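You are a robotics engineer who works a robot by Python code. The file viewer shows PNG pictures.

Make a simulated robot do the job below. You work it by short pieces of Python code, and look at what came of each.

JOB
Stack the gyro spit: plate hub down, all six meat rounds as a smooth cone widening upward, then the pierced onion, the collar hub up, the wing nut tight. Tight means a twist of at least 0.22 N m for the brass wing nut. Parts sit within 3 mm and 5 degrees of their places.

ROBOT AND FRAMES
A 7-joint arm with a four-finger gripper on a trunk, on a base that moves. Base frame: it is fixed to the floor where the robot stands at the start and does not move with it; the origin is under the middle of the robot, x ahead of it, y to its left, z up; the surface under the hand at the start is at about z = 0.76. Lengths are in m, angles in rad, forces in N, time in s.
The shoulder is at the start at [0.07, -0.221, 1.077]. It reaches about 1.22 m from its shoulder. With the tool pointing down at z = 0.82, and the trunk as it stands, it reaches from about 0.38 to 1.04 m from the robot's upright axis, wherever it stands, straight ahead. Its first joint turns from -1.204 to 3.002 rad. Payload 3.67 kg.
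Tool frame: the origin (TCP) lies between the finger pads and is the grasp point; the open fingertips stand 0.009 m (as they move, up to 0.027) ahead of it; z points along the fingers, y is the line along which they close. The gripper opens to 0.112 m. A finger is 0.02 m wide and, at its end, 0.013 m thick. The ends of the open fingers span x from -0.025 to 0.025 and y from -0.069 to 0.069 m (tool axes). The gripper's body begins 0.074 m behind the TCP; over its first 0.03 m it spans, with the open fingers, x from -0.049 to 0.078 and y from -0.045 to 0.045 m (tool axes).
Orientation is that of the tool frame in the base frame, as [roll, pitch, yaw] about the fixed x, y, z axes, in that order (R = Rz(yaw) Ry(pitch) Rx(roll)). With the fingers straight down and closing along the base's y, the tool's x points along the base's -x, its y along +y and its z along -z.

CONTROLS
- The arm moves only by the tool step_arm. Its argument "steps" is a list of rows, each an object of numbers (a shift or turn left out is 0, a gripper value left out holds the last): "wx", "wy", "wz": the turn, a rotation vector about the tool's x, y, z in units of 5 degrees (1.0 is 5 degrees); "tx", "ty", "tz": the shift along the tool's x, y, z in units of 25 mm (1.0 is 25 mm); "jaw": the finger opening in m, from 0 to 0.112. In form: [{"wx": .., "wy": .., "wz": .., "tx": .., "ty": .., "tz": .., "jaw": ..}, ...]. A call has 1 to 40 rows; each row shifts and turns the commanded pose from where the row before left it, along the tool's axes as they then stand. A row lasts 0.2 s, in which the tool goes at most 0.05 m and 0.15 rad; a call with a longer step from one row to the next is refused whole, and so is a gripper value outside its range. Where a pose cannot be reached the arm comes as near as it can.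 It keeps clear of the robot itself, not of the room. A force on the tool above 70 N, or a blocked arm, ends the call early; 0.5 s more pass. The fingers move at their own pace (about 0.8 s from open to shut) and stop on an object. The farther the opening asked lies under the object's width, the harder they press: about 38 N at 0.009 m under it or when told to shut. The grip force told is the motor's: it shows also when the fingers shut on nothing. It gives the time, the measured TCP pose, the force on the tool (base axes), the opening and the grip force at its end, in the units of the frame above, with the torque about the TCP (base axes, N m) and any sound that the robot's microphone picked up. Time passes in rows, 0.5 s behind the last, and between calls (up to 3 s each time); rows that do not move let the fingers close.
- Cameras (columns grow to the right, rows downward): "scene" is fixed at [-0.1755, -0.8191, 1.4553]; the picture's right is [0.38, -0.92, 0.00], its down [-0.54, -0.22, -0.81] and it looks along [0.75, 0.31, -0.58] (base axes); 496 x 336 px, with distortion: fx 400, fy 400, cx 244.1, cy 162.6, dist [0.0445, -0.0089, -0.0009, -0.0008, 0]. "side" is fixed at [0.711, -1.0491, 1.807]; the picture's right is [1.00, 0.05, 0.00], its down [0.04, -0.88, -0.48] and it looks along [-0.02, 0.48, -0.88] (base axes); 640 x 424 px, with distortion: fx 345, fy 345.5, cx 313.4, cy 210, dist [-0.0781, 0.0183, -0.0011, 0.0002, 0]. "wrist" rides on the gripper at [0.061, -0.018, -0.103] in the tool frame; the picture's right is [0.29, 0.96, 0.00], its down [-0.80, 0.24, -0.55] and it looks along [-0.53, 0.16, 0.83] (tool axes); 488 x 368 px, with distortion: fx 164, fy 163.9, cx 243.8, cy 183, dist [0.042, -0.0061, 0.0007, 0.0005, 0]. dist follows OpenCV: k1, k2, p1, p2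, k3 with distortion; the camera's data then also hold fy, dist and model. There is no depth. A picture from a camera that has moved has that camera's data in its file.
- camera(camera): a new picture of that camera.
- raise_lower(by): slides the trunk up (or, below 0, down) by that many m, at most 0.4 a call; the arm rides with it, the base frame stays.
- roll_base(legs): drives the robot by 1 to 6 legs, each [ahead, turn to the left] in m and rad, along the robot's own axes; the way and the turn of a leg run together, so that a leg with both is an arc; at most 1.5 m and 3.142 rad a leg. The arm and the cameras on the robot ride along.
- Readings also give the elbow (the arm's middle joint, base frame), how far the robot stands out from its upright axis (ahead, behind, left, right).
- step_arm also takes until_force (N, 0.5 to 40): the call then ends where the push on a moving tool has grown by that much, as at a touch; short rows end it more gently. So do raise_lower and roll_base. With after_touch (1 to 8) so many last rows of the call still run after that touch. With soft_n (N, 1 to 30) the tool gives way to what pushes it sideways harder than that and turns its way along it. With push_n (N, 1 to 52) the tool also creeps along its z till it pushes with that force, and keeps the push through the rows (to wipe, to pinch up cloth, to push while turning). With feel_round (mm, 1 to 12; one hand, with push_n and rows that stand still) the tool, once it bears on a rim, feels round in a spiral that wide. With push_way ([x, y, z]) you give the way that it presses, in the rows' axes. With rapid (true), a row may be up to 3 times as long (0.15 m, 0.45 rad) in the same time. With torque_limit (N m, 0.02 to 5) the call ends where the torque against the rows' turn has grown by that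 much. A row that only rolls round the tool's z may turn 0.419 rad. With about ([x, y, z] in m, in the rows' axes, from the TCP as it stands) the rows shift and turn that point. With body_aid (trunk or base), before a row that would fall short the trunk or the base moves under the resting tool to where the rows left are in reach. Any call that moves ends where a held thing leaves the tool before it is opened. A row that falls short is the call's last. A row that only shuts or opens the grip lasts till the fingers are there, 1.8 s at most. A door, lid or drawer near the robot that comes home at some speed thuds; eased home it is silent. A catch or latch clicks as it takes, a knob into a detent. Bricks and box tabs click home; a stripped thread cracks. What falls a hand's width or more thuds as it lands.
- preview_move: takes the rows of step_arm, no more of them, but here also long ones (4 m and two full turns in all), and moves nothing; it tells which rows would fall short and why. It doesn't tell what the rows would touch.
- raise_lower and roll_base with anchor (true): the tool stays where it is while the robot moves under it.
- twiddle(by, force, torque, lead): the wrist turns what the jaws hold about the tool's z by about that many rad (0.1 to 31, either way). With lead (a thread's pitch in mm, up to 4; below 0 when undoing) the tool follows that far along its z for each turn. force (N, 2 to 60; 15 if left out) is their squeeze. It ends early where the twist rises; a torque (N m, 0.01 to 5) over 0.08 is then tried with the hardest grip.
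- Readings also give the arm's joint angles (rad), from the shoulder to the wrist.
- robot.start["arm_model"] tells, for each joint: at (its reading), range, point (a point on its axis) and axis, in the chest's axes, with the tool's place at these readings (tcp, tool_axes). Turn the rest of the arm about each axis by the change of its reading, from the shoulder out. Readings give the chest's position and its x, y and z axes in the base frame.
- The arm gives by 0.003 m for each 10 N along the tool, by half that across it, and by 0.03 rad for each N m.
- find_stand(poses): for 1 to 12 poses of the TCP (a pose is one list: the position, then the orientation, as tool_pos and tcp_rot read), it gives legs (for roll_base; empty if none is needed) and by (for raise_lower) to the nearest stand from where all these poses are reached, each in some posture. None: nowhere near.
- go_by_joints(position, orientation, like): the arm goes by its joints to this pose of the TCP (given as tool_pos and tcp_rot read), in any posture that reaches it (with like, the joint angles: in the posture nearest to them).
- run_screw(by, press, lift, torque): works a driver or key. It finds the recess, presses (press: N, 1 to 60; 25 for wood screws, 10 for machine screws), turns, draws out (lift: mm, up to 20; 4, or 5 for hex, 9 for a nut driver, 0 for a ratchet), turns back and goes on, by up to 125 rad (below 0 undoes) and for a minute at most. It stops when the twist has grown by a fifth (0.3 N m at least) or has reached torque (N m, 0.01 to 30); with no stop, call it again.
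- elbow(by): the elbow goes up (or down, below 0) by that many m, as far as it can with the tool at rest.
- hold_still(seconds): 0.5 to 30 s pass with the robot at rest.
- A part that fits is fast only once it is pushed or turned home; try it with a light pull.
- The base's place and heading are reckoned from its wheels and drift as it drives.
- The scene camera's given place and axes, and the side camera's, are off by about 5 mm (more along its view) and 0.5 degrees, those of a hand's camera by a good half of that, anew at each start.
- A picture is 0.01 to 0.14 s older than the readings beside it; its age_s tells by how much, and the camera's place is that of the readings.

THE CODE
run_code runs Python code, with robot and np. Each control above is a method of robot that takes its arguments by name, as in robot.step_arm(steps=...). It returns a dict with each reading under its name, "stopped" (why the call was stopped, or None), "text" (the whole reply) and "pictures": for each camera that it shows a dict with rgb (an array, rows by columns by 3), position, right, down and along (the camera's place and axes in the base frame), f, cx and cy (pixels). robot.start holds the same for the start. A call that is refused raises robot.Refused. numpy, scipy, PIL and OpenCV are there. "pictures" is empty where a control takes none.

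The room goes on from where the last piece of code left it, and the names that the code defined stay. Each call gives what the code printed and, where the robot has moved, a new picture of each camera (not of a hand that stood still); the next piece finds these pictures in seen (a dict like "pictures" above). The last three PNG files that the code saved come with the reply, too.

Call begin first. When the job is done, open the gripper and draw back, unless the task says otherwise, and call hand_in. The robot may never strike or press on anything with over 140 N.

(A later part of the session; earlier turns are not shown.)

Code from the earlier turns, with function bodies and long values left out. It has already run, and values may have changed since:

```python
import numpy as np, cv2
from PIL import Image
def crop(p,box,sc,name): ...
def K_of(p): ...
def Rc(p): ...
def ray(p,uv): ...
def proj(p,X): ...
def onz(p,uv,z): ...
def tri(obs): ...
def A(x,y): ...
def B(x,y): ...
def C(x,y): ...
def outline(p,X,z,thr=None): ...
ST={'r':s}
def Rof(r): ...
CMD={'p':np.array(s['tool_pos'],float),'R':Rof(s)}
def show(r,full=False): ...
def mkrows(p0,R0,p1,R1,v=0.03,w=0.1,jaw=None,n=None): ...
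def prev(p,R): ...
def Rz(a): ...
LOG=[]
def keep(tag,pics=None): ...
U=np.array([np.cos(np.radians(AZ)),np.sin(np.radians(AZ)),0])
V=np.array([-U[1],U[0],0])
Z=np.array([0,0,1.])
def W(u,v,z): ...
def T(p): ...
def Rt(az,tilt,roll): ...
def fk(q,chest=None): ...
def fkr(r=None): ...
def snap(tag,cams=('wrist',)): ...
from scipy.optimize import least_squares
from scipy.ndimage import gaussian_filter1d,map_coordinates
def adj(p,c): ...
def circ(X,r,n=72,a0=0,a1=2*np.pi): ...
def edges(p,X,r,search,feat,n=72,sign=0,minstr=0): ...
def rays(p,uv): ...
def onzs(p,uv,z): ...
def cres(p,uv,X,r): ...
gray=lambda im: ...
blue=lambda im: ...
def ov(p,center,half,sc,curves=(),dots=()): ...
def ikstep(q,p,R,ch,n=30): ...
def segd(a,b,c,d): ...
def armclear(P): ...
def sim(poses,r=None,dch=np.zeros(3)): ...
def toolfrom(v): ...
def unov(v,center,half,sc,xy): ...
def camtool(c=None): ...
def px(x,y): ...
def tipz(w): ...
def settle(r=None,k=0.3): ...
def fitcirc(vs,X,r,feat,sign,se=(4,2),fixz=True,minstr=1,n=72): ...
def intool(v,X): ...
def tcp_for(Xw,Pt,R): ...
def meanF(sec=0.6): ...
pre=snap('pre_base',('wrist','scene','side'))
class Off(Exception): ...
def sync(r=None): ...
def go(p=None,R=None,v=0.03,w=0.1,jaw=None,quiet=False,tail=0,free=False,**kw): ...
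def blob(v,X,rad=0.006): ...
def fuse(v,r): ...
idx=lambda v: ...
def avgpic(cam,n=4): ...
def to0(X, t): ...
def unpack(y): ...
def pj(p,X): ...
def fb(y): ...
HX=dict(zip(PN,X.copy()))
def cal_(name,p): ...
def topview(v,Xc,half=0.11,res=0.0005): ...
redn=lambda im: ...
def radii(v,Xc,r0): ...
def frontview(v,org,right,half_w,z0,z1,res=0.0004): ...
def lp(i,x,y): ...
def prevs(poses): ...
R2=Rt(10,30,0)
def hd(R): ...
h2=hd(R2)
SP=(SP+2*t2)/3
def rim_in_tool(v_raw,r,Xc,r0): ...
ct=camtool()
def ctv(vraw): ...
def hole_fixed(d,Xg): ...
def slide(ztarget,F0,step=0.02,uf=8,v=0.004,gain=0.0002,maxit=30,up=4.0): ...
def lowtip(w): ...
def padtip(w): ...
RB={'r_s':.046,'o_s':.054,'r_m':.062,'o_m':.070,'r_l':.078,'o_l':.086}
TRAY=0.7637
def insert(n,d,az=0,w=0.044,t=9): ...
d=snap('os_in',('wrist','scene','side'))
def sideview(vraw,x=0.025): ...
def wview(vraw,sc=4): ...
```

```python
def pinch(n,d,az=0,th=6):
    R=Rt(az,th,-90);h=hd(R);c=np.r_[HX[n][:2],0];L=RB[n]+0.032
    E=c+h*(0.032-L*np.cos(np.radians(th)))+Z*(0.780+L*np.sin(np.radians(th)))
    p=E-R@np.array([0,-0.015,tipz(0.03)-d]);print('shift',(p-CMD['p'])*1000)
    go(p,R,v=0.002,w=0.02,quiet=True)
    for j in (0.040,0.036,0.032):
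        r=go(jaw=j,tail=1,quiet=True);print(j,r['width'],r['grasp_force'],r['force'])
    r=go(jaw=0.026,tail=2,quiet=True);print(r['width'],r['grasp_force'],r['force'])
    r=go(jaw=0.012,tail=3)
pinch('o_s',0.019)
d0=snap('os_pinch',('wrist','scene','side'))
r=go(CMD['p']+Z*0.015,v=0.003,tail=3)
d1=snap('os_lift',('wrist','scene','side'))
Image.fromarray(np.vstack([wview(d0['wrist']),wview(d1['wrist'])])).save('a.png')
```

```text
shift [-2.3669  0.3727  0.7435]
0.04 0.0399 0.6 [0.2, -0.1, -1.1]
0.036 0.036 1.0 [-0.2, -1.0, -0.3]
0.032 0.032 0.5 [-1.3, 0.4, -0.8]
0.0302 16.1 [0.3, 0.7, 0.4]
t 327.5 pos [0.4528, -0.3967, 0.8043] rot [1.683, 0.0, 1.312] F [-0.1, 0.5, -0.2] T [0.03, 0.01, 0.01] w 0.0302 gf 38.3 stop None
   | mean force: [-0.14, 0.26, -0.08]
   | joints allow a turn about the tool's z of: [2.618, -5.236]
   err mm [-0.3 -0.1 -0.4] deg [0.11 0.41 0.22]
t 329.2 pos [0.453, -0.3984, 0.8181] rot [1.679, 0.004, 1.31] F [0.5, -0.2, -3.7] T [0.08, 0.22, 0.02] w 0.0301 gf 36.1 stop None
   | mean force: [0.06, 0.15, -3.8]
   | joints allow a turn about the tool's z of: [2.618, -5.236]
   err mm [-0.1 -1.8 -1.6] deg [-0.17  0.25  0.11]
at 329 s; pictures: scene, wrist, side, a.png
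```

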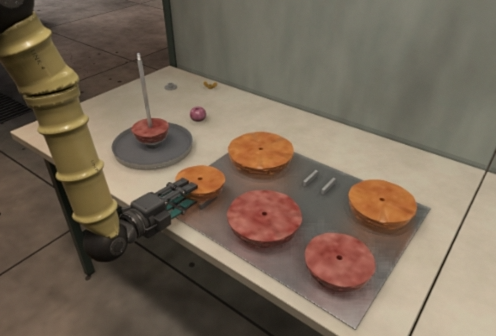

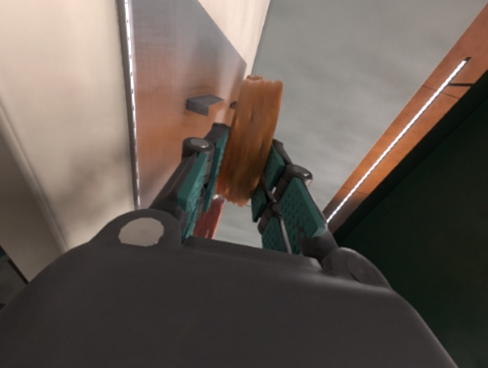

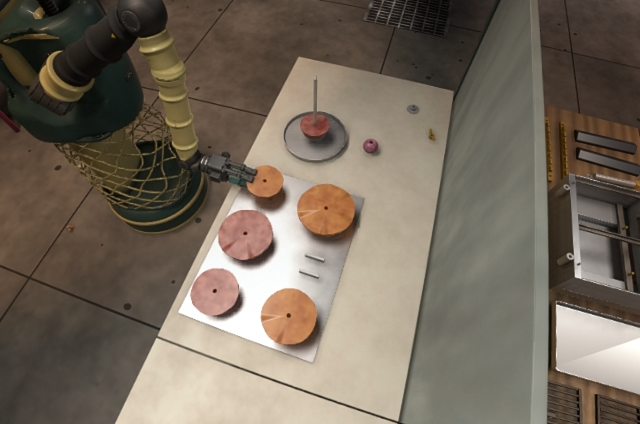

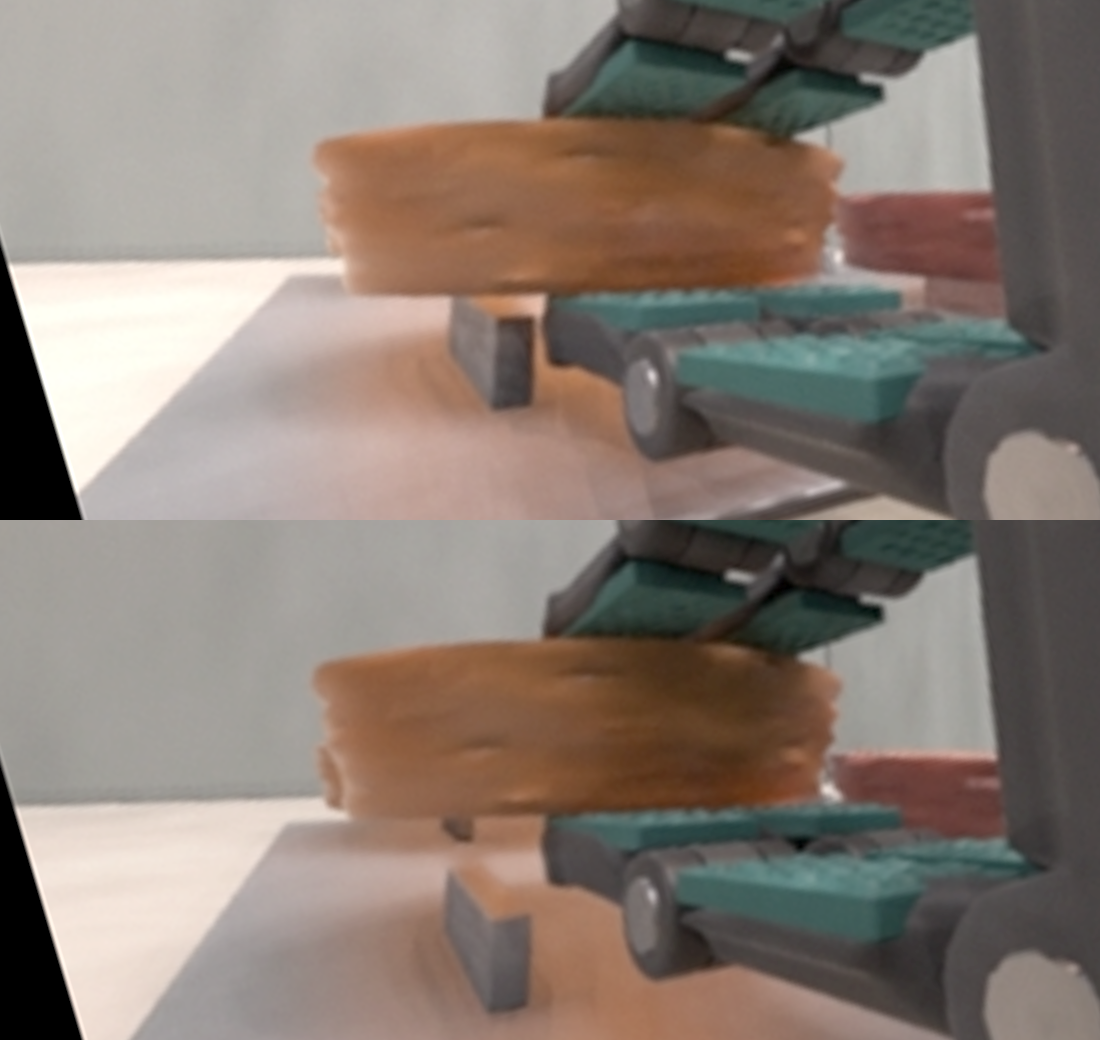

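```python
def blob2(v,X,S=3):
    uv=proj(v,X)[0];g=v['rgb'].astype(float)[...,0]
    x0,y0=int(round(uv[0])),int(round(uv[1]))
    dog=cv2.GaussianBlur(g,(0,0),2.5)-cv2.GaussianBlur(g,(0,0),1.0);sub=dog[y0-3:y0+4,x0-3:x0+4];j,i=np.unravel_index(np.argmax(sub),sub.shape);x0+=i-3;y0+=j-3
    yy,xx=np.mgrid[-S:S+1,-S-1:S+2];pa=g[y0-S:y0+S+1,x0-S-1:x0+S+2]
    f=lambda t:(t[0]+t[1]*xx+t[2]*yy-t[3]*np.exp(-((xx-t[4])/t[6])**2/2-((yy-t[5])/t[7])**2/2)-pa).ravel()
    so=least_squares(f,[np.median(pa),0,0,np.median(pa)-pa.min(),0,0,1.3,1.0],loss='soft_l1',f_scale=3)
    return np.array([x0+so.x[4],y0+so.x[5]]),so.x[3]
def fixedpics(n=3):
    d={c:avgpic(c,n) for c in('scene','side')};d['wrist']=robot.camera(camera='wrist')['pictures']['wrist'];LOG.append(('fx',d,ST['r']));return d
def hole_fixed(d,Xg):
    oo=[]
    for cn in('scene','side'):
        v=cal_(cn,d[cn]);b,amp=blob2(v,Xg);oo.append((v,b));print(cn,b,'depth %.0f'%amp,'on level of guess:',((onz(v,b,Xg[2])-Xg)*1000).round(1))
    X_,e=tri(oo);print('hole-guess mm',((X_-Xg)*1000).round(1),e);return X_
def showfixed(d,Xg,rt,name='a.png'):
    ims=[ov(cal_(cn,d[cn]),proj(cal_(cn,d[cn]),Xg)[0],42,8,curves=[proj(cal_(cn,d[cn]),circ(Xg,rt,73,0,2.03*np.pi))],dots=[proj(cal_(cn,d[cn]),Xg)]) for cn in('scene','side')]
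    Image.fromarray(np.hstack(ims)).save(name)
RS=Rt(10,0,-90)
def over_spit(Pt):
    go(CMD['p']+Z*0.06,v=0.015,quiet=True)
    p=CMD['p'].copy();p[2]=1.0;p=p+U*max(0,0.56-p@U)
    go(p,Rt(0,0,-90),v=0.02,w=0.04,quiet=True,free=True)
    go(W(0.62,-0.20,1.13),RS,v=0.02,w=0.04,quiet=True,free=True)
    go(tcp_for(SP+Z*0.075,Pt,RS),RS,v=0.02,quiet=True,free=True,tail=1)
    go(tcp_for(SP+Z*0.05,Pt,RS),RS,v=0.008,quiet=True,free=True,tail=1)
    return go(tcp_for(SP+Z*0.045,Pt,RS),RS,v=0.005,tail=3,free=True)
Pt=np.array([0,0.015,0.027-0.019+RB['o_s']])
r=over_spit(Pt);F0=np.array(r['mean force'])
d=fixedpics();Xg=SP+Z*0.045
Xh=hole_fixed(d,Xg);showfixed(d,Xg,RB['o_s']+0.008);Image.fromarray(wview(d['wrist'])).save('b.png')
```

```text
t 339.5 pos [0.6143, -0.1565, 1.0926] rot [1.573, -0.001, 1.483] F [0.9, -0.6, -3.9] T [0.01, 0.26, -0.01] w 0.0301 gf 36.4 stop None
   | mean force: [-0.11, -0.03, -3.44]
   | joints allow a turn about the tool's z of: [3.665, -0.175]
   err mm [ 1.1  0.2 -1.6] deg [0.07 0.12 0.02]
scene [86.0843 89.6817] depth -49 on level of guess: [-306.5  -96.9    0. ]
side [315.772   62.6624] depth 133 on level of guess: [ 1.2 -1.9  0. ]
hole-guess mm [  -5.   216.9 -182.6] [0.0094, 0.0094]
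at 340 s; pictures: scene, wrist, side, a.png, b.png
```

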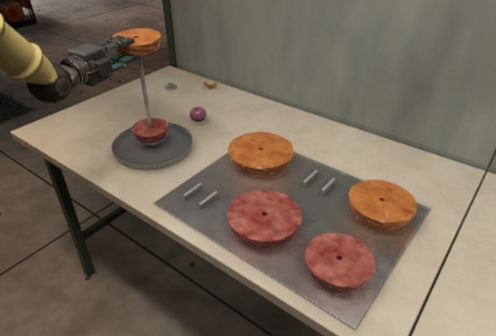

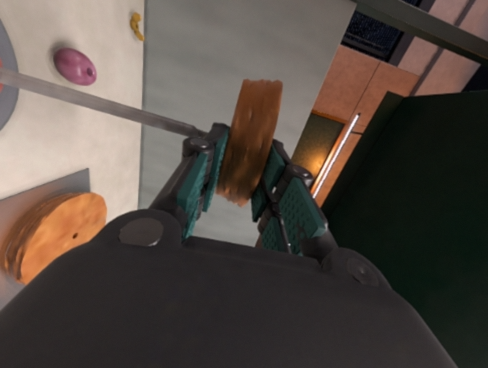

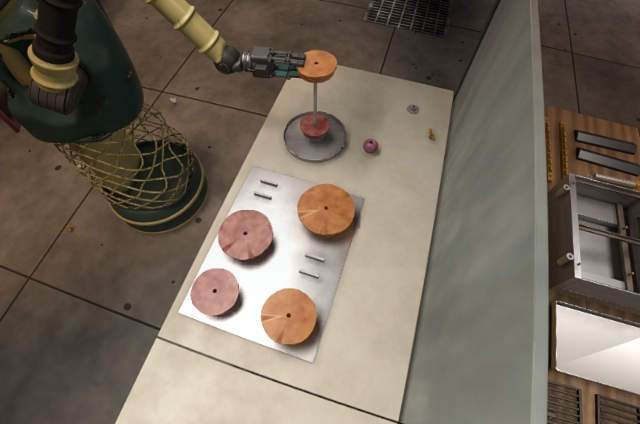

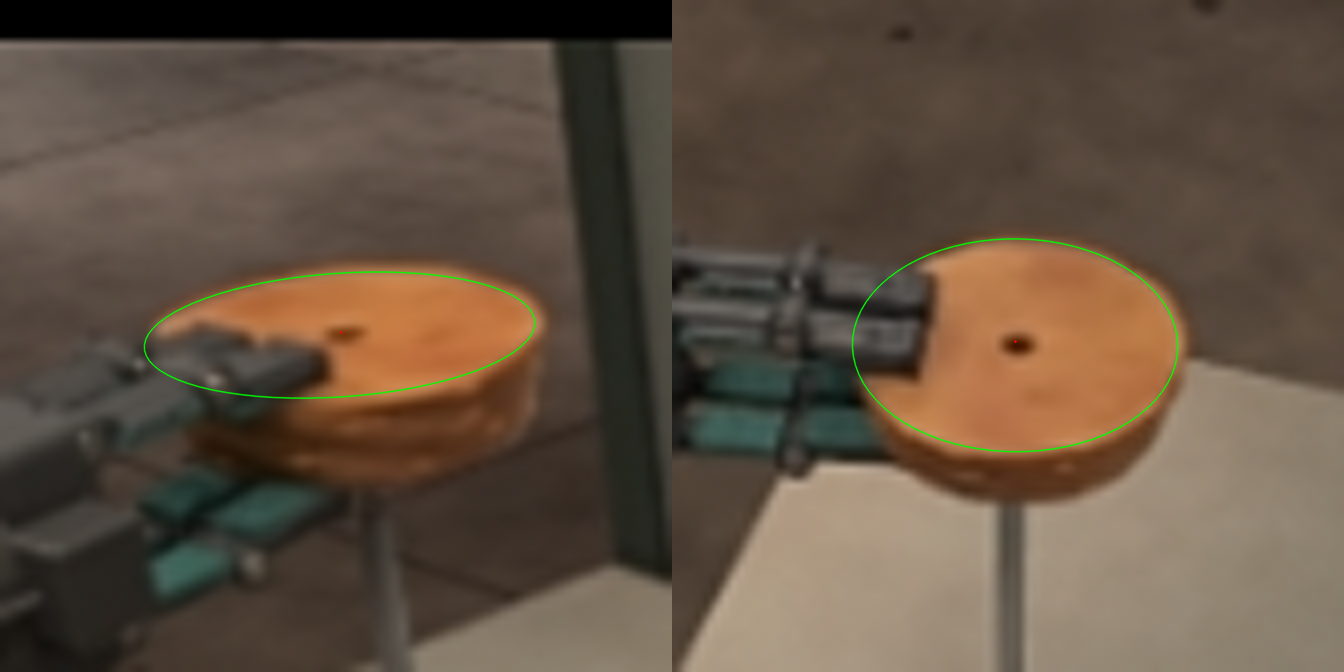

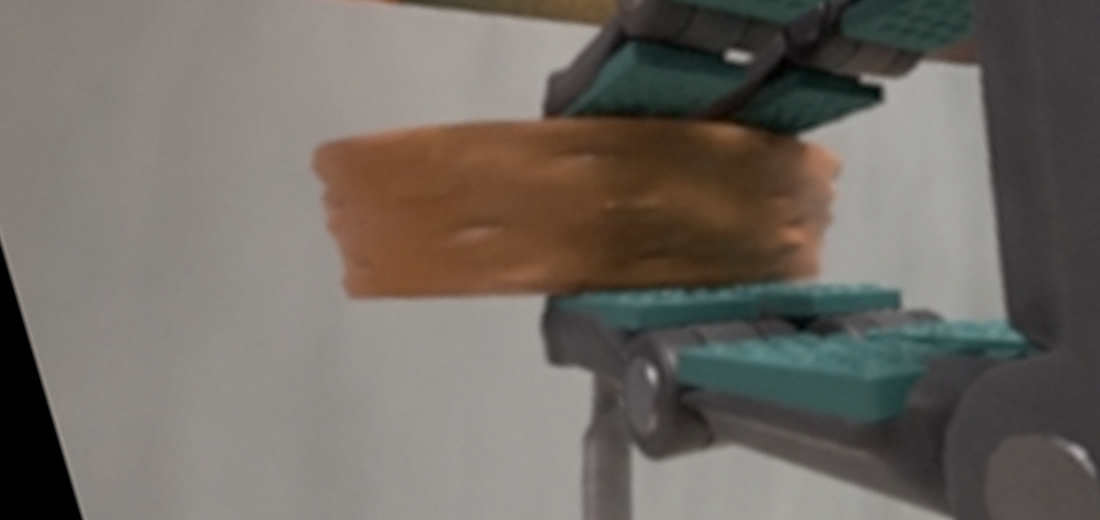

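```python
def blob2(v,X,S=3):
    uv=proj(v,X)[0];im=v['rgb'].astype(float);g=im[...,0]
    x0,y0=int(round(uv[0])),int(round(uv[1]))
    redm=(im[...,0]-im[...,2])/(im[...,0]+5)>0.28
    bad=cv2.dilate((~redm).astype(np.uint8),np.ones((3,3),np.uint8))>0
    G=cv2.GaussianBlur(g,(0,0),0.7);sub=np.where(bad,999,G)[y0-2:y0+3,x0-2:x0+3];j,i=np.unravel_index(np.argmin(sub),sub.shape);x0+=i-2;y0+=j-2
    yy,xx=np.mgrid[-S:S+1,-S-2:S+3];pa=g[y0-S:y0+S+1,x0-S-2:x0+S+3];ok=~bad[y0-S:y0+S+1,x0-S-2:x0+S+3]|((abs(yy)<=1)&(abs(xx)<=2))
    f=lambda t:(t[0]+t[1]*xx+t[2]*yy-t[3]*np.exp(-((xx-t[4])/t[6])**2/2-((yy-t[5])/t[7])**2/2)-pa)[ok]
    so=least_squares(f,[np.median(pa),0,0,max(5,np.median(pa)-pa[S,S+2]),0,0,1.3,0.9],loss='soft_l1',f_scale=3,bounds=([0,-9,-9,0,-2,-2,.5,.4],[300,9,9,300,2,2,2.5,2]))
    return np.array([x0+so.x[4],y0+so.x[5]]),so.x[3]
Xh=hole_fixed(d,Xg)
# rod centre line as the fixed cameras see it
def rodoff(v,z):
    rt=np.cross(Z,np.r_[SP[:2],z]-v['position']);rt=-rt/np.linalg.norm(rt)
    t=np.arange(-0.012,0.012,0.0001);g=v['rgb'].astype(float).mean(2);pr=0
    for dz in np.linspace(-0.012,0.012,9):
        uv=proj(v,np.r_[SP[:2],z+dz]+t[:,None]*rt);pr=pr+map_coordinates(g,[uv[:,1],uv[:,0]],order=3)
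    gr=np.abs(np.gradient(pr));a=t[:100][np.argmax(gr[:100])];b=t[140:][np.argmax(gr[140:])];return rt,(a+b)/2,b-a
for z in(1.02,0.99,0.96,0.93):
    print(z,[(round(o*1000,1),round(w_*1000,1)) for rt,o,w_ in [rodoff(cal_(cn,pre[cn]),z) for cn in('scene','side')]])
print([rodoff(cal_(cn,pre[cn]),1.0)[0] for cn in('scene','side')])
```

```text
scene [131.7437  40.    ] depth 159 on level of guess: [-29.2  -9.6   0. ]
side [315.7557  62.6636] depth 133 on level of guess: [ 1.2 -1.9  0. ]
hole-guess mm [  0.7  13.9 -12.5] [0.0001, 0.0001]
1.02 [(np.float64(-0.5), np.float64(12.5)), (np.float64(-1.2), np.float64(6.4))]
0.99 [(np.float64(-0.3), np.float64(13.0)), (np.float64(-0.5), np.float64(16.6))]
0.96 [(np.float64(-0.5), np.float64(12.0)), (np.float64(1.1), np.float64(16.3))]
0.93 [(np.float64(-0.8), np.float64(11.9)), (np.float64(-0.5), np.float64(11.5))]
[array([ 0.6093, -0.7929, -0.    ]), array([ 0.9994,  0.0343, -0.    ])]
at 340 s; pictures: none, as the robot has not moved
```

```python
def blob2(v,X):
    uv=proj(v,X)[0];g=v['rgb'].astype(float)[...,0]
    ring=proj(v,circ(X,0.0135,16))-uv;ring[:,1]*=max(1,2.2/np.abs(ring[:,1]).max());core=proj(v,np.vstack([circ(X,0.004,8),[X]]))-uv
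    best=None
    for dx in np.arange(-2.5,2.6,0.25):
        for dy in np.arange(-2.5,2.6,0.25):
            q=uv+[dx,dy];a=map_coordinates(g,[q[1]+ring[:,1],q[0]+ring[:,0]],order=1);b=map_coordinates(g,[q[1]+core[:,1],q[0]+core[:,0]],order=1)
            sco=np.sort(a)[2]-b.mean()
            if best is None or sco>best[0]:best=(sco,q,np.median(a))
    sco,q,bg=best;x0,y0=int(round(q[0])),int(round(q[1]));ax=np.abs(ring).max(0)*0.85
    for it in range(4):
        yy,xx=np.mgrid[-4:4.01:0.2,-6:6.01:0.2];ok=(xx/ax[0])**2+(yy/ax[1])**2<1
        pa=map_coordinates(g[y0-9:y0+10,x0-9:x0+10],[q[1]-y0+9+yy[ok],q[0]-x0+9+xx[ok]],order=3);wg=np.clip((bg-pa)/(bg-pa.min())-0.35,0,1)
        q=q+[(wg*xx[ok]).sum()/wg.sum(),(wg*yy[ok]).sum()/wg.sum()]
    return q,sco
Xh=hole_fixed(d,Xg)
ROD=HX['tip'].copy();ROD[:2]+=[-0.0002,0.0003];print(ROD,Xh-ROD)
```

```text
scene [134.6061  36.8363] depth 24 on level of guess: [-6.  -2.2  0. ]
side [315.7495  62.6797] depth 77 on level of guess: [ 1.2 -2.   0. ]
hole-guess mm [ 0.9  2.8 -3.2] [0.0005, 0.0005]
[ 0.6737 -0.1618  1.065 ] [0.0022 0.0025 0.0411]
at 340 s; pictures: none, as the robot has not moved
```

```python
go(CMD['p']+[-0.0015,0.0005,0],quiet=True,tail=1)
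r=go(CMD['p']-Z*0.043,v=0.002,until_force=4,tail=2)
F,r=meanF(0.5);print(F-F0)
d=fixedpics(1);Xg=CMD['p']+RS@Pt;print(Xg);showfixed(d,Xg,RB['o_s']+0.008)
```

```text
t 345.2 pos [0.6107, -0.1577, 1.0535] rot [1.573, 0.001, 1.483] F [-1.1, 0.5, -3.1] T [0.05, 0.24, -0.01] w 0.0301 gf 37.1 stop stopped in row 22: the force on the tool changed by as much as was asked; the commanded pose now lies on the row's line, as far along as the tool got
   | joints allow a turn about the tool's z of: [3.665, 0.0]
   | stopped in row 22: the force on the tool changed by as much as was asked; the commanded pose now lies on the row's line, as far along as the tool got
   err mm [-1.4 -1.6  2.7] deg [-0.07  0.09  0.01]
[-0.57 -0.09  0.15]
[ 0.6738 -0.1616  1.0685]
at 346 s; pictures: scene, wrist, side, a.png
```

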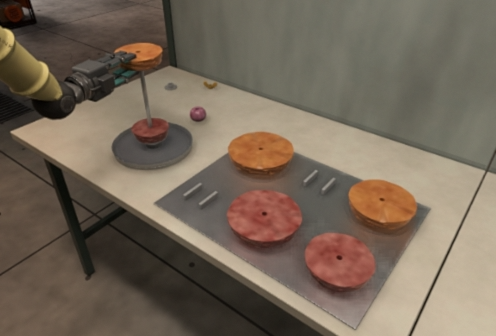

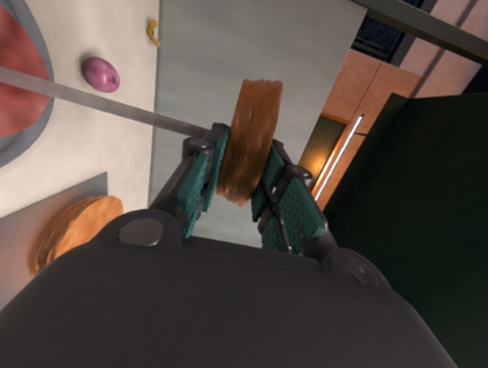

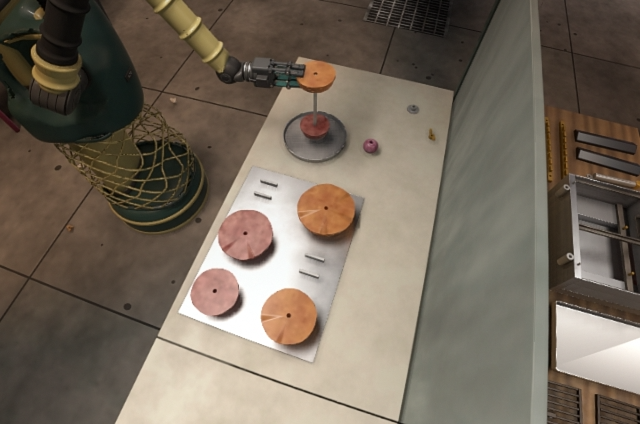

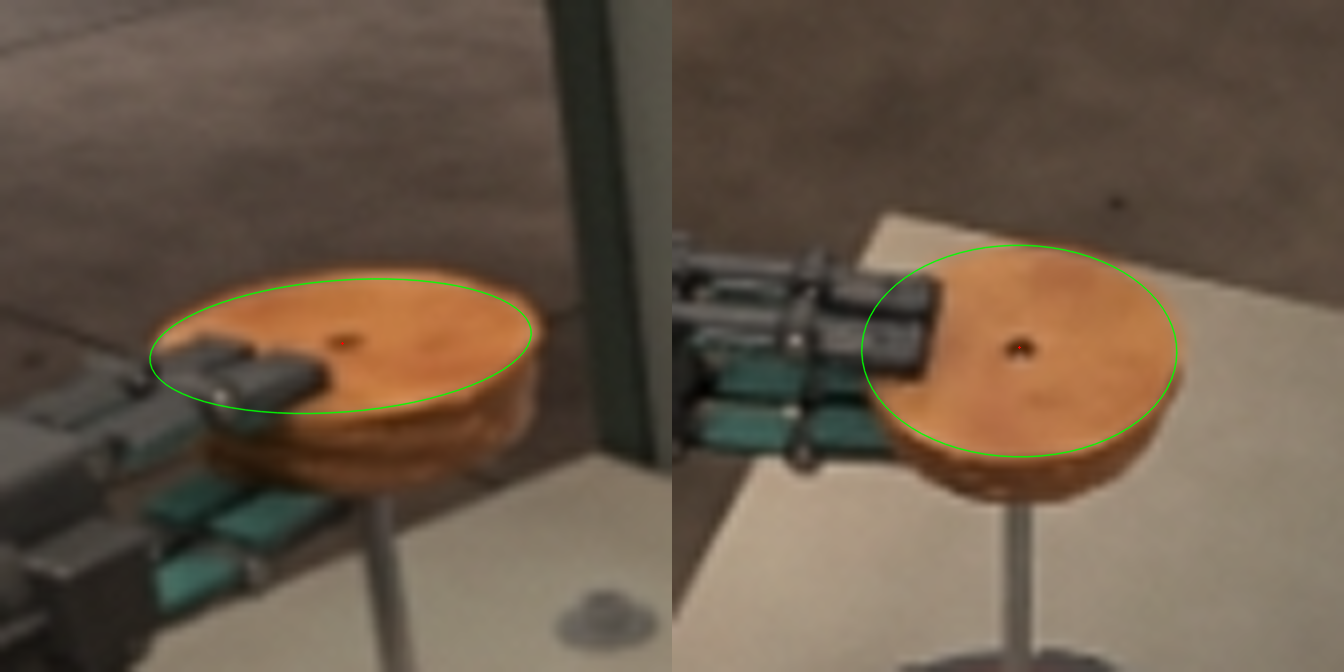

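```python
res=slide(0.877,F0,step=0.028,v=0.005);print(res)
if res=='there': print(slide(0.855,F0,step=0.03,v=0.0015,uf=5,up=2.0))
d=snap('os_down',('wrist','scene','side'));Image.fromarray(wview(d['wrist'])).save('a.png')
```

```text
z 1.0261 xy [0.6108, -0.1573] cmd [ 0.6121 -0.1561  1.0255] dF [-0.9  0.3 -0.2] T [0.03, 0.28, 0.01] w 0.0301 
z 0.9978 xy [0.6118, -0.1565] cmd [ 0.6121 -0.1561  0.9975] dF [-0.9 -0.2  0.6] T [0.05, 0.19, -0.01] w 0.0301 
z 0.9684 xy [0.6119, -0.1565] cmd [ 0.6121 -0.1561  0.9695] dF [-3.1 -0.2  1.2] T [0.03, 0.22, -0.03] w 0.0301 
z 0.9405 xy [0.6127, -0.1572] cmd [ 0.6114 -0.1562  0.9415] dF [ 0.6  0.  -0.2] T [0.0, 0.22, 0.0] w 0.0301 
z 0.9120 xy [0.6118, -0.1553] cmd [ 0.6114 -0.1562  0.9135] dF [-0.7 -0.8 -0.4] T [0.02, 0.23, -0.06] w 0.0301 
z 0.8839 xy [0.6118, -0.1567] cmd [ 0.6114 -0.1562  0.8855] dF [-0.4 -0.2 -0.3] T [0.01, 0.23, 0.0] w 0.0301 
z 0.8761 xy [0.6119, -0.1565] cmd [ 0.6114 -0.1562  0.877 ] dF [-0.7 -1.   0.2] T [-0.02, 0.22, -0.04] w 0.0301 
there
t 363.2 pos [0.6113, -0.1564, 0.8665] rot [1.576, 0.003, 1.484] F [-0.8, -0.1, -2.5] T [-0.02, 0.24, -0.01] w 0.0301 gf 36.4 stop stopped in row 9: the force on the tool changed by as much as was asked; the commanded pose now lies on the row's line, as far along as the tool got
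   | joints allow a turn about the tool's z of: [3.665, -0.524]
   | stopped in row 9: the force on the tool changed by as much as was asked; the commanded pose now lies on the row's line, as far along as the tool got
   err mm [-0.1 -0.2 11.5] deg [-0.17  0.28  0.07]
z 0.8665 xy [0.6113, -0.1564] cmd [ 0.6114 -0.1562  0.8665] dF [-1.2 -0.4  1. ] T [-0.02, 0.24, -0.03] w 0.0301 STOP
force
at 364 s; pictures: scene, wrist, side, a.png
```

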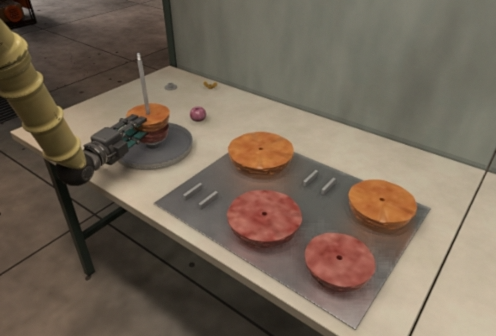

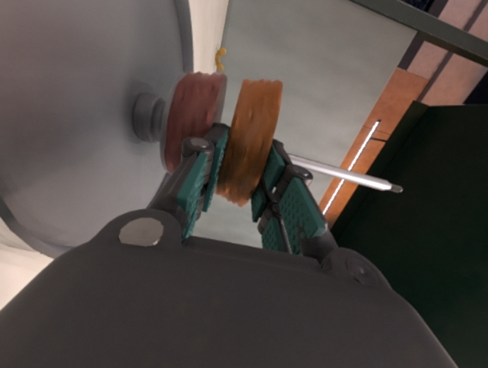

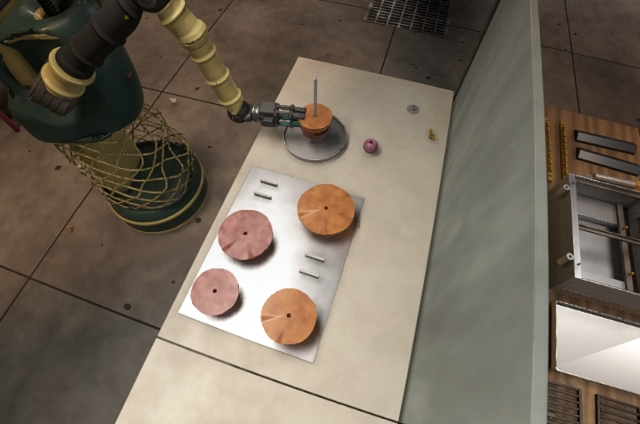

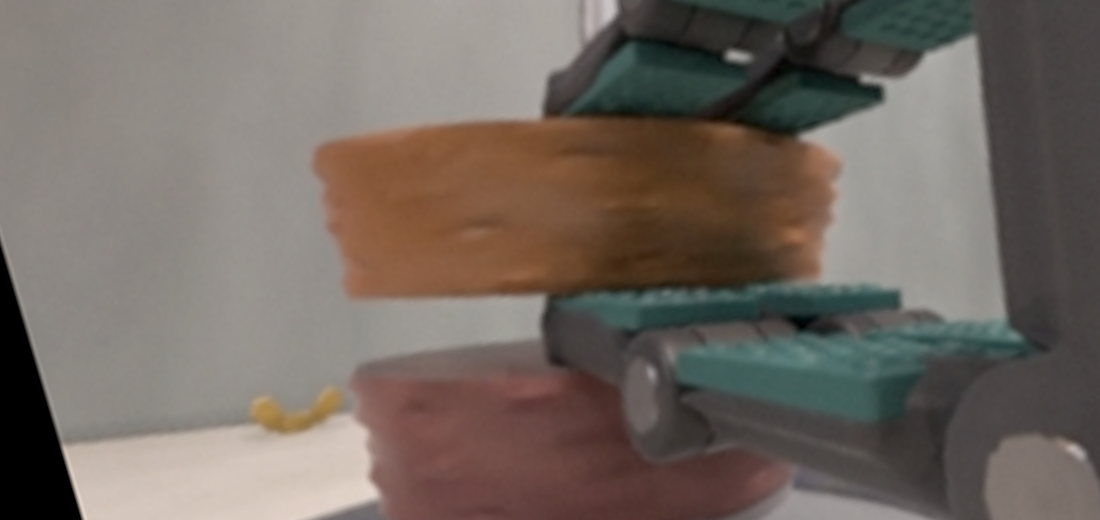

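```python
def release(h):
    go(CMD['p']+Z*0.006,v=0.003,quiet=True)
    r=go(jaw=0.040,tail=4)
    d0=snap('rel')
    for k in range(4):
        r=go(CMD['p']-h*0.009,v=0.002,until_force=14,quiet=True,tail=2);print(r['tool_pos'],r.get('mean force'),r['torque'],[l for l in r['text'].split('\n') if 'sound' in l or 'heard' in l])
        if r['stopped']:break
    d1=snap('rel2',('wrist','scene','side'))
    Image.fromarray(np.vstack([wview(d0['wrist']),wview(d1['wrist'])])).save('a.png')
release(hd(RS))
```

```text
t 366.6 pos [0.6113, -0.1559, 0.8729] rot [1.576, -0.001, 1.481] F [-1.6, -2.0, -8.9] T [-0.03, 0.19, -0.11] w 0.0414 gf 4.2 stop None
   | mean force: [-0.59, -0.83, -5.95]
   | joints allow a turn about the tool's z of: [3.665, -0.349]
   err mm [0.1 0.4 0.4] deg [ 0.06  0.26 -0.1 ]
[0.6037, -0.1546, 0.8712] [5.11, -0.47, -8.63] [0.04, 0.06, 0.03] []
[0.5958, -0.1544, 0.8717] [4.72, -0.12, -7.78] [0.03, 0.09, 0.06] []
[0.583, -0.1549, 0.8726] [-0.31, -0.64, 0.18] [0.0, 0.01, 0.02] []
[0.5743, -0.1526, 0.8739] [0.29, 0.37, 0.23] [0.0, 0.0, -0.02] []
at 373 s; pictures: scene, wrist, side, a.png
```

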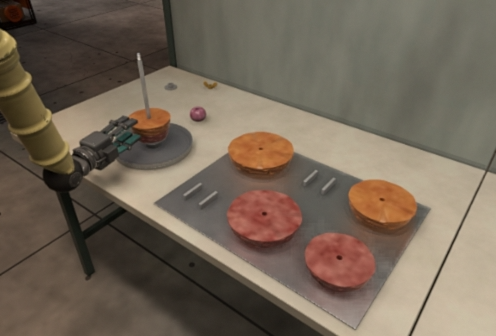

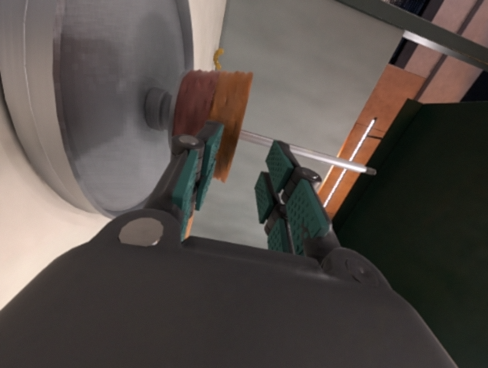

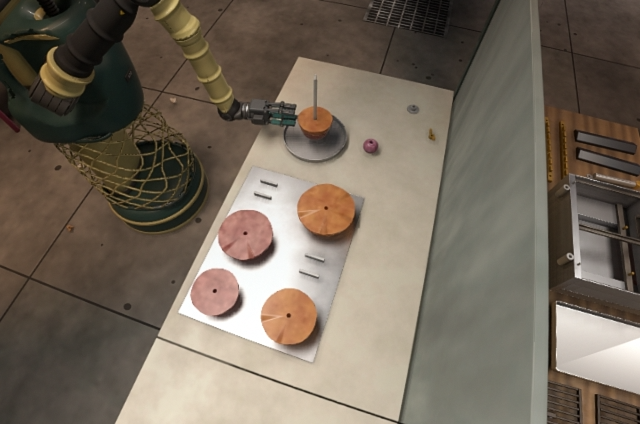

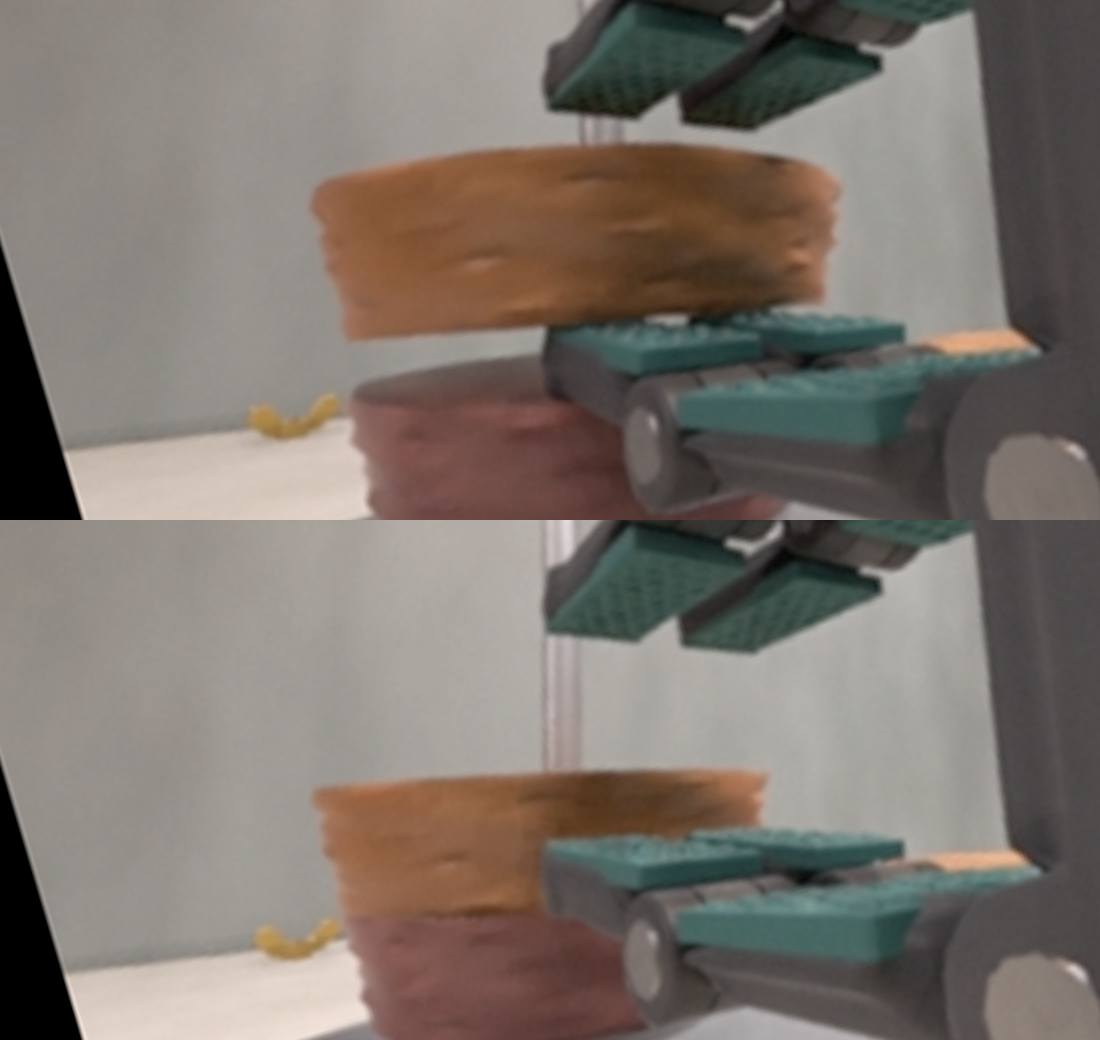

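```python
def release(h):
    go(CMD['p']+Z*0.0085,v=0.003,quiet=True)
    r=go(jaw=0.040,tail=4,quiet=True);print('open',r['mean force'],r['width'])
    r=go(CMD['p']-Z*0.0028,v=0.001,tail=3,quiet=True);print('eased',r['mean force'],r['width'])
    d0=snap('rel')
    for k in range(5):
        r=go(CMD['p']-h*0.009,v=0.002,until_force=12,quiet=True,tail=2);print(r['tool_pos'],r.get('mean force'),r['torque'],[l for l in r['text'].split('\n') if 'sound' in l or 'heard' in l])
        if r['stopped']:break
    d1=snap('rel2',('wrist','scene','side'))
    Image.fromarray(np.vstack([wview(d0['wrist']),wview(d1['wrist'])])).save('a.png')
def leave():
    go(CMD['p']-hd(RS)*0.04,v=0.012,quiet=True,free=True)
leave()
go(W(0.50,-0.2,0.92),Rt(0,5,-90),quiet=True,free=True)
go(W(0.47,-0.66,0.88),Rt(0,9,-90),quiet=True,free=True,jaw=0.044)
go(W(0.48,-0.66,0.825),Rt(0,9,-90),v=0.015,quiet=True,free=True);print(ST['r']['joint angles'])
R,h=insert('r_m',0.024)
d=snap('rm_in',('wrist','scene','side'));Image.fromarray(wview(d['wrist'])).save('a.png')
print([(round(o*1000,1),round(w_*1000,1)) for rt,o,w_ in [rodoff(cal_(cn,d[cn]),0.93) for cn in('scene','side')]])
```

```text
[2.374, 0.595, -0.857, 2.059, -0.735, 1.452, 1.888]
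t 385.1 pos [0.3106, -0.7689, 0.802] rot [1.731, -0.002, 1.305] F [0.1, 0.6, 0.6] T [0.0, -0.01, 0.04] w 0.044 gf 0.1 stop stopped in row 10: the force on the tool changed by as much as was asked; the commanded pose now lies on the row's line, as far along as the tool got
   | joints allow a turn about the tool's z of: [1.571, -6.283]
   | stopped in row 10: the force on the tool changed by as much as was asked; the commanded pose now lies on the row's line, as far along as the tool got
   err mm [-0.4 -0.5  7.6] deg [ 0.11  0.1  -0.11]
touch: tip corner z 0.7633
F [0.19, 0.24, -0.17]
t 390.7 pos [0.3473, -0.7776, 0.8034] rot [1.733, -0.002, 1.305] F [0.0, -0.9, -0.6] T [-0.01, -0.02, 0.02] w 0.0442 gf 0.0 stop None
   | mean force: [-0.1, -0.31, 0.53]
   | joints allow a turn about the tool's z of: [1.571, -6.283]
   err mm [-0.5  0.7  0.2] deg [ 0.14  0.21 -0.11]
depth 0.02399999999999998
[(np.float64(1.1), np.float64(20.7)), (np.float64(-0.5), np.float64(11.5))]
at 391 s; pictures: scene, wrist, side, a.png
```

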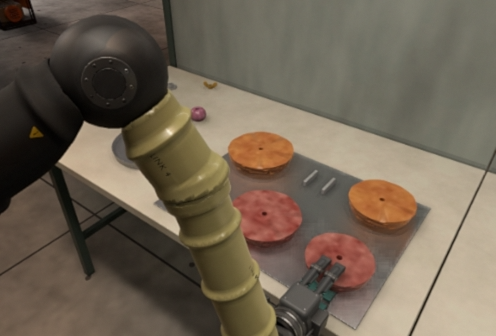

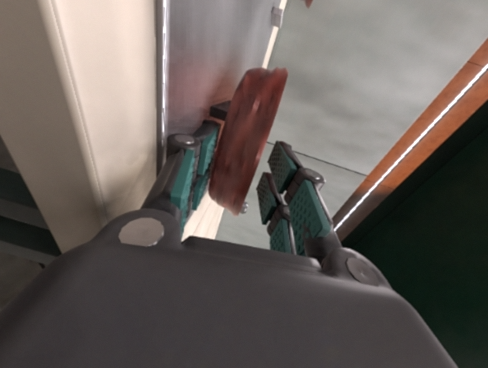

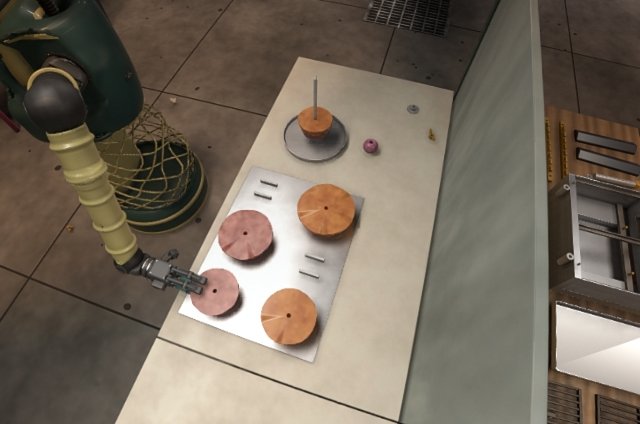

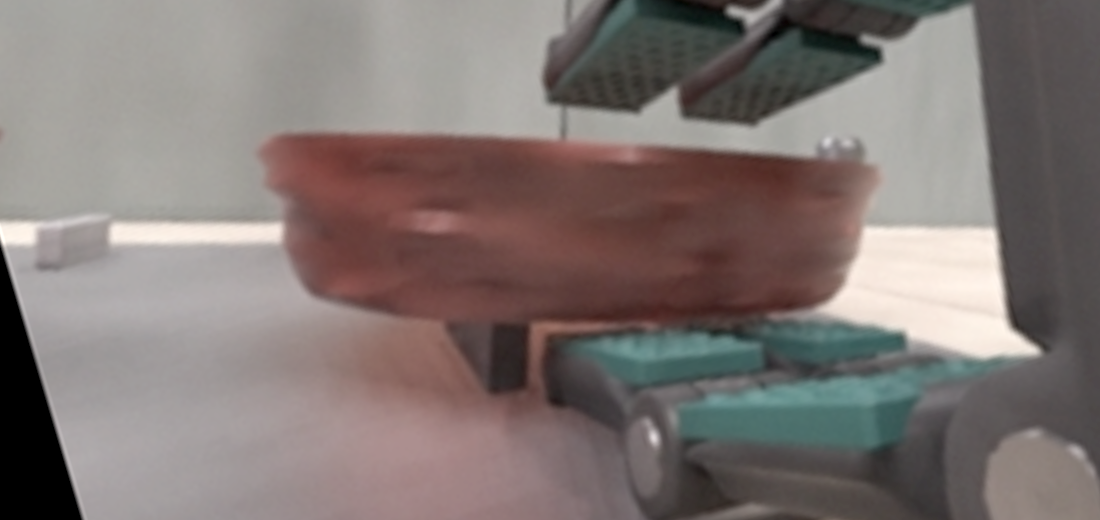

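```python
pinch('r_m',0.024)
d0=snap('rm_pinch')
r=go(CMD['p']+Z*0.02,v=0.003,tail=3)
d1=fixedpics(2)
Pt=np.array([0,0.015,0.027-0.024+RB['r_m']])
Image.fromarray(np.vstack([wview(d0['wrist']),wview(d1['wrist'])])).save('b.png')
sync_p=(np.array(r['tool_pos'])+toolfrom(d1['wrist'])[0]+CMD['p'])/3
Xg=sync_p+Rof(r)@Pt;Xh=hole_fixed(d1,Xg);print(Rof(r).T@(Xh-sync_p)*1000,Pt*1000);showfixed(d1,Xg,RB['r_m']+0.008)
```

```text
shift [-2.1466  1.1288  1.8571]
0.04 0.0403 0.6 [0.3, -0.3, -0.9]
0.036 0.0358 1.2 [-0.3, 0.1, 0.0]
0.032 0.032 0.9 [-0.9, 0.6, -1.0]
0.0301 15.7 [0.4, -0.6, -0.2]
t 396.8 pos [0.346, -0.7782, 0.8051] rot [1.68, -0.001, 1.31] F [1.0, 0.5, -1.0] T [-0.04, 0.09, -0.02] w 0.0301 gf 37.7 stop None
   | mean force: [0.58, -0.17, 0.03]
   | joints allow a turn about the tool's z of: [1.571, -6.283]
   err mm [ 0.3 -1.   0. ] deg [0.12 0.23 0.11]
t 398.9 pos [0.3449, -0.7764, 0.8248] rot [1.675, -0.007, 1.31] F [-0.6, 0.2, -4.7] T [0.1, 0.3, -0.05] w 0.0301 gf 37.4 stop None
   | mean force: [0.18, 0.0, -4.83]
   | joints allow a turn about the tool's z of: [1.571, -6.283]
   err mm [-0.8  0.8 -0.3] deg [ 0.38 -0.13  0.11]
scene [340.5557 249.0182] depth 51 on level of guess: [-1.3  0.3  0. ]
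side [213.2087 288.4243] depth 103 on level of guess: [-0.2  0.2  0. ]
hole-guess mm [-0.4  0.4 -0.9] [0.0, 0.0]
[ 0.2503 14.0879 64.5688] [ 0. 15. 65.]
at 399 s; pictures: scene, wrist, side, b.png, a.png
```

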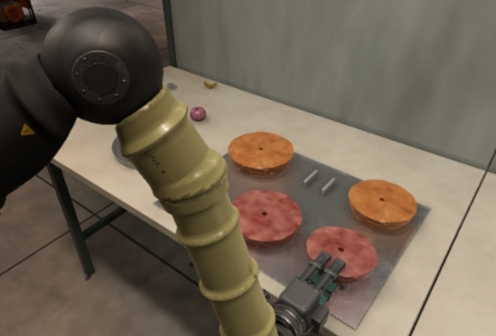

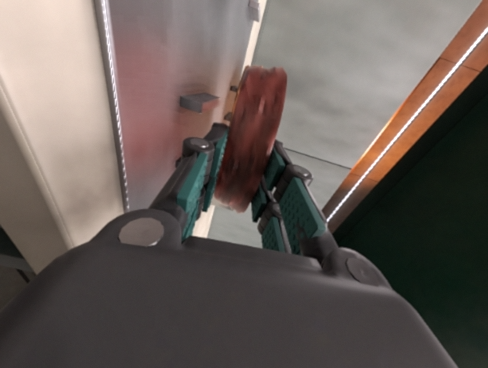

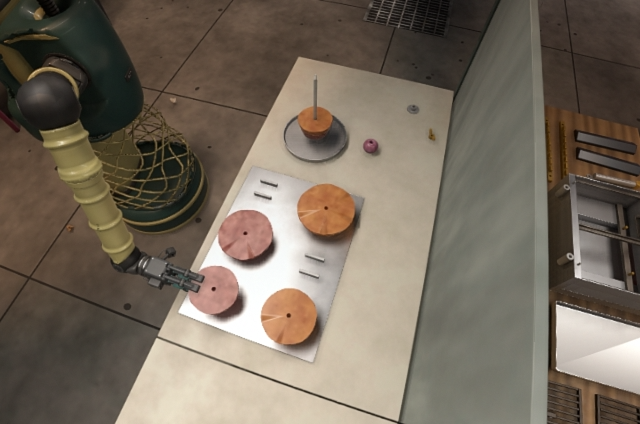

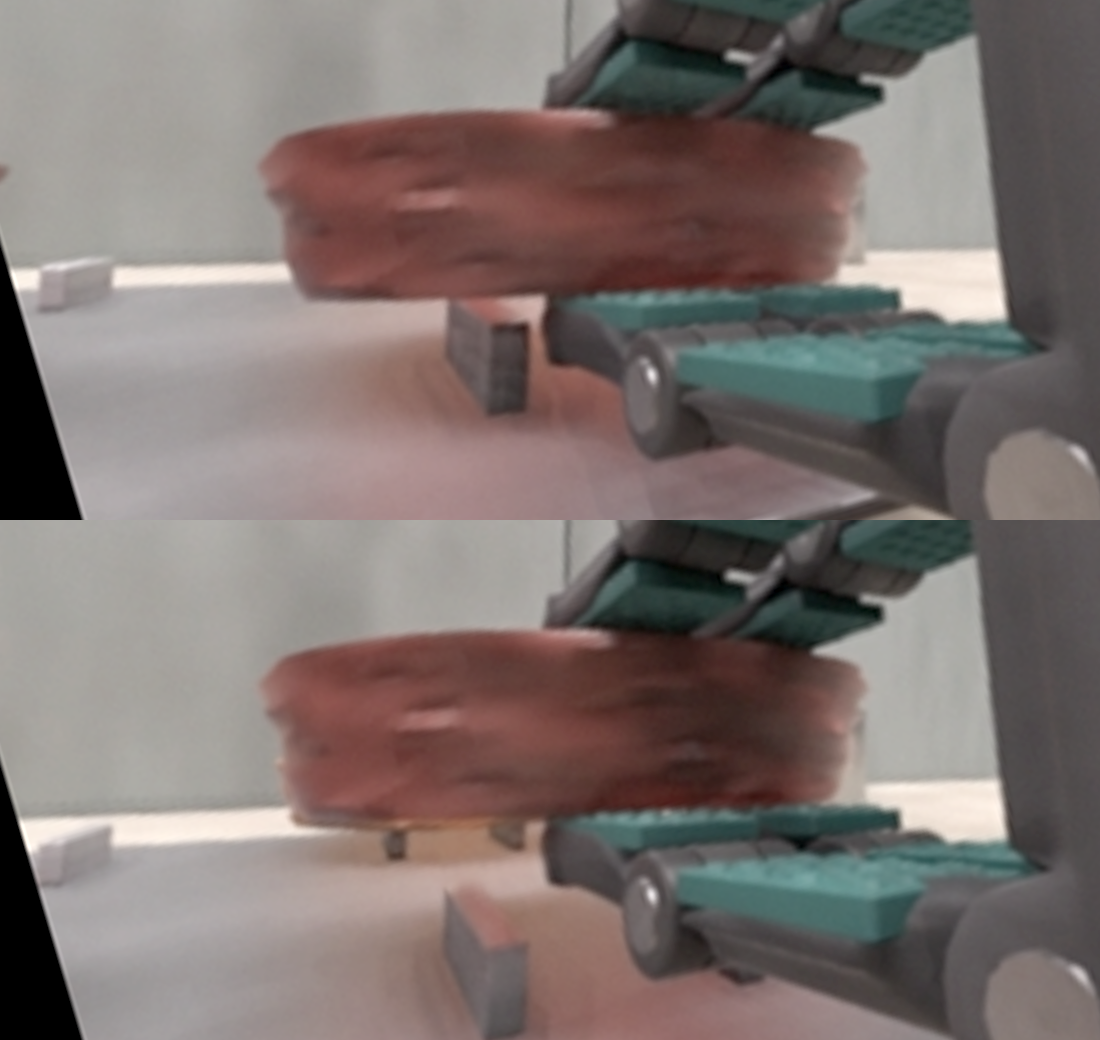

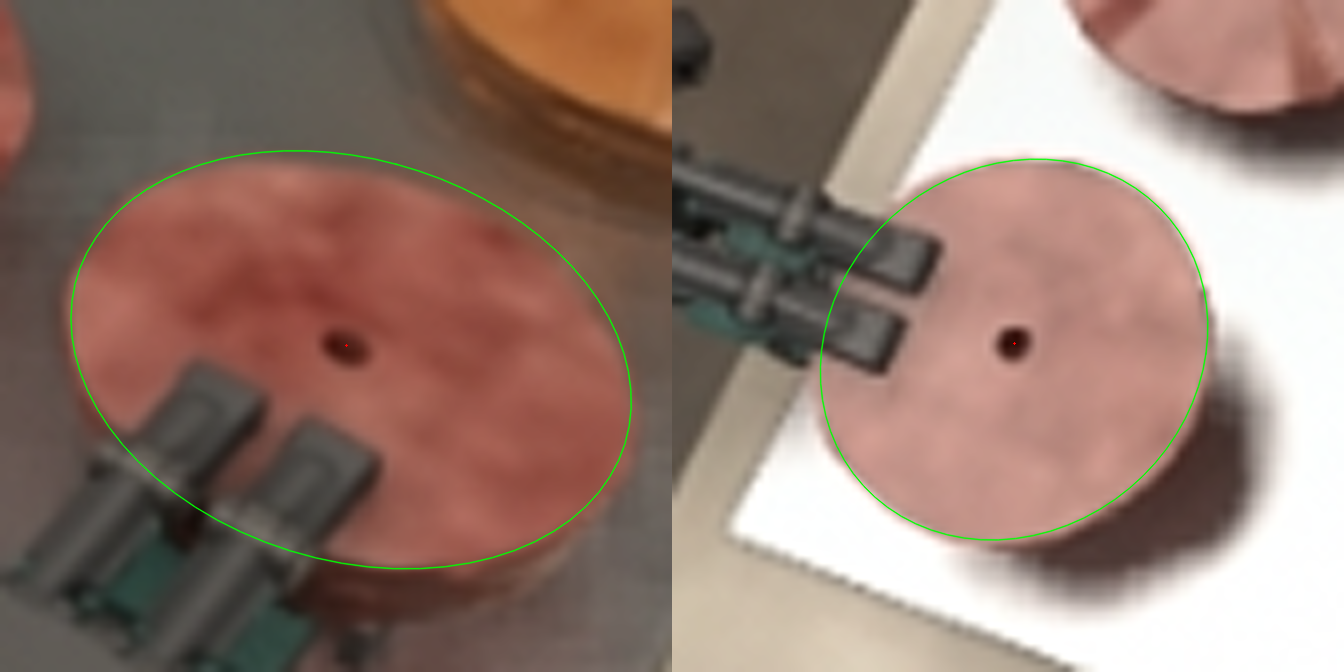

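```python
SP[:2]=[0.6739,-0.1618]
Pt=np.array([0.0002,0.0145,0.0648])
r=over_spit(Pt);F0=np.array(r['mean force'])
d=fixedpics();Xg=SP+Z*0.045
Xh=hole_fixed(d,Xg);showfixed(d,Xg,RB['r_m']+0.008)
```

```text
t 412.4 pos [0.6086, -0.1559, 1.0948] rot [1.571, -0.002, 1.486] F [0.2, -0.3, -4.0] T [0.02, 0.31, 0.0] w 0.0301 gf 37.5 stop None
   | mean force: [-0.02, -0.06, -4.41]
   | joints allow a turn about the tool's z of: [3.84, -0.175]
   err mm [-0.7  0.4  0.1] deg [0.12 0.   0.19]
scene [134.3518  35.6099] depth 29 on level of guess: [2.9 3.6 0. ]
side [315.2612  61.799 ] depth 59 on level of guess: [0.6 1.7 0. ]
hole-guess mm [0.5 1.5 0.6] [0.0004, 0.0004]
at 412 s; pictures: scene, wrist, side, a.png
```

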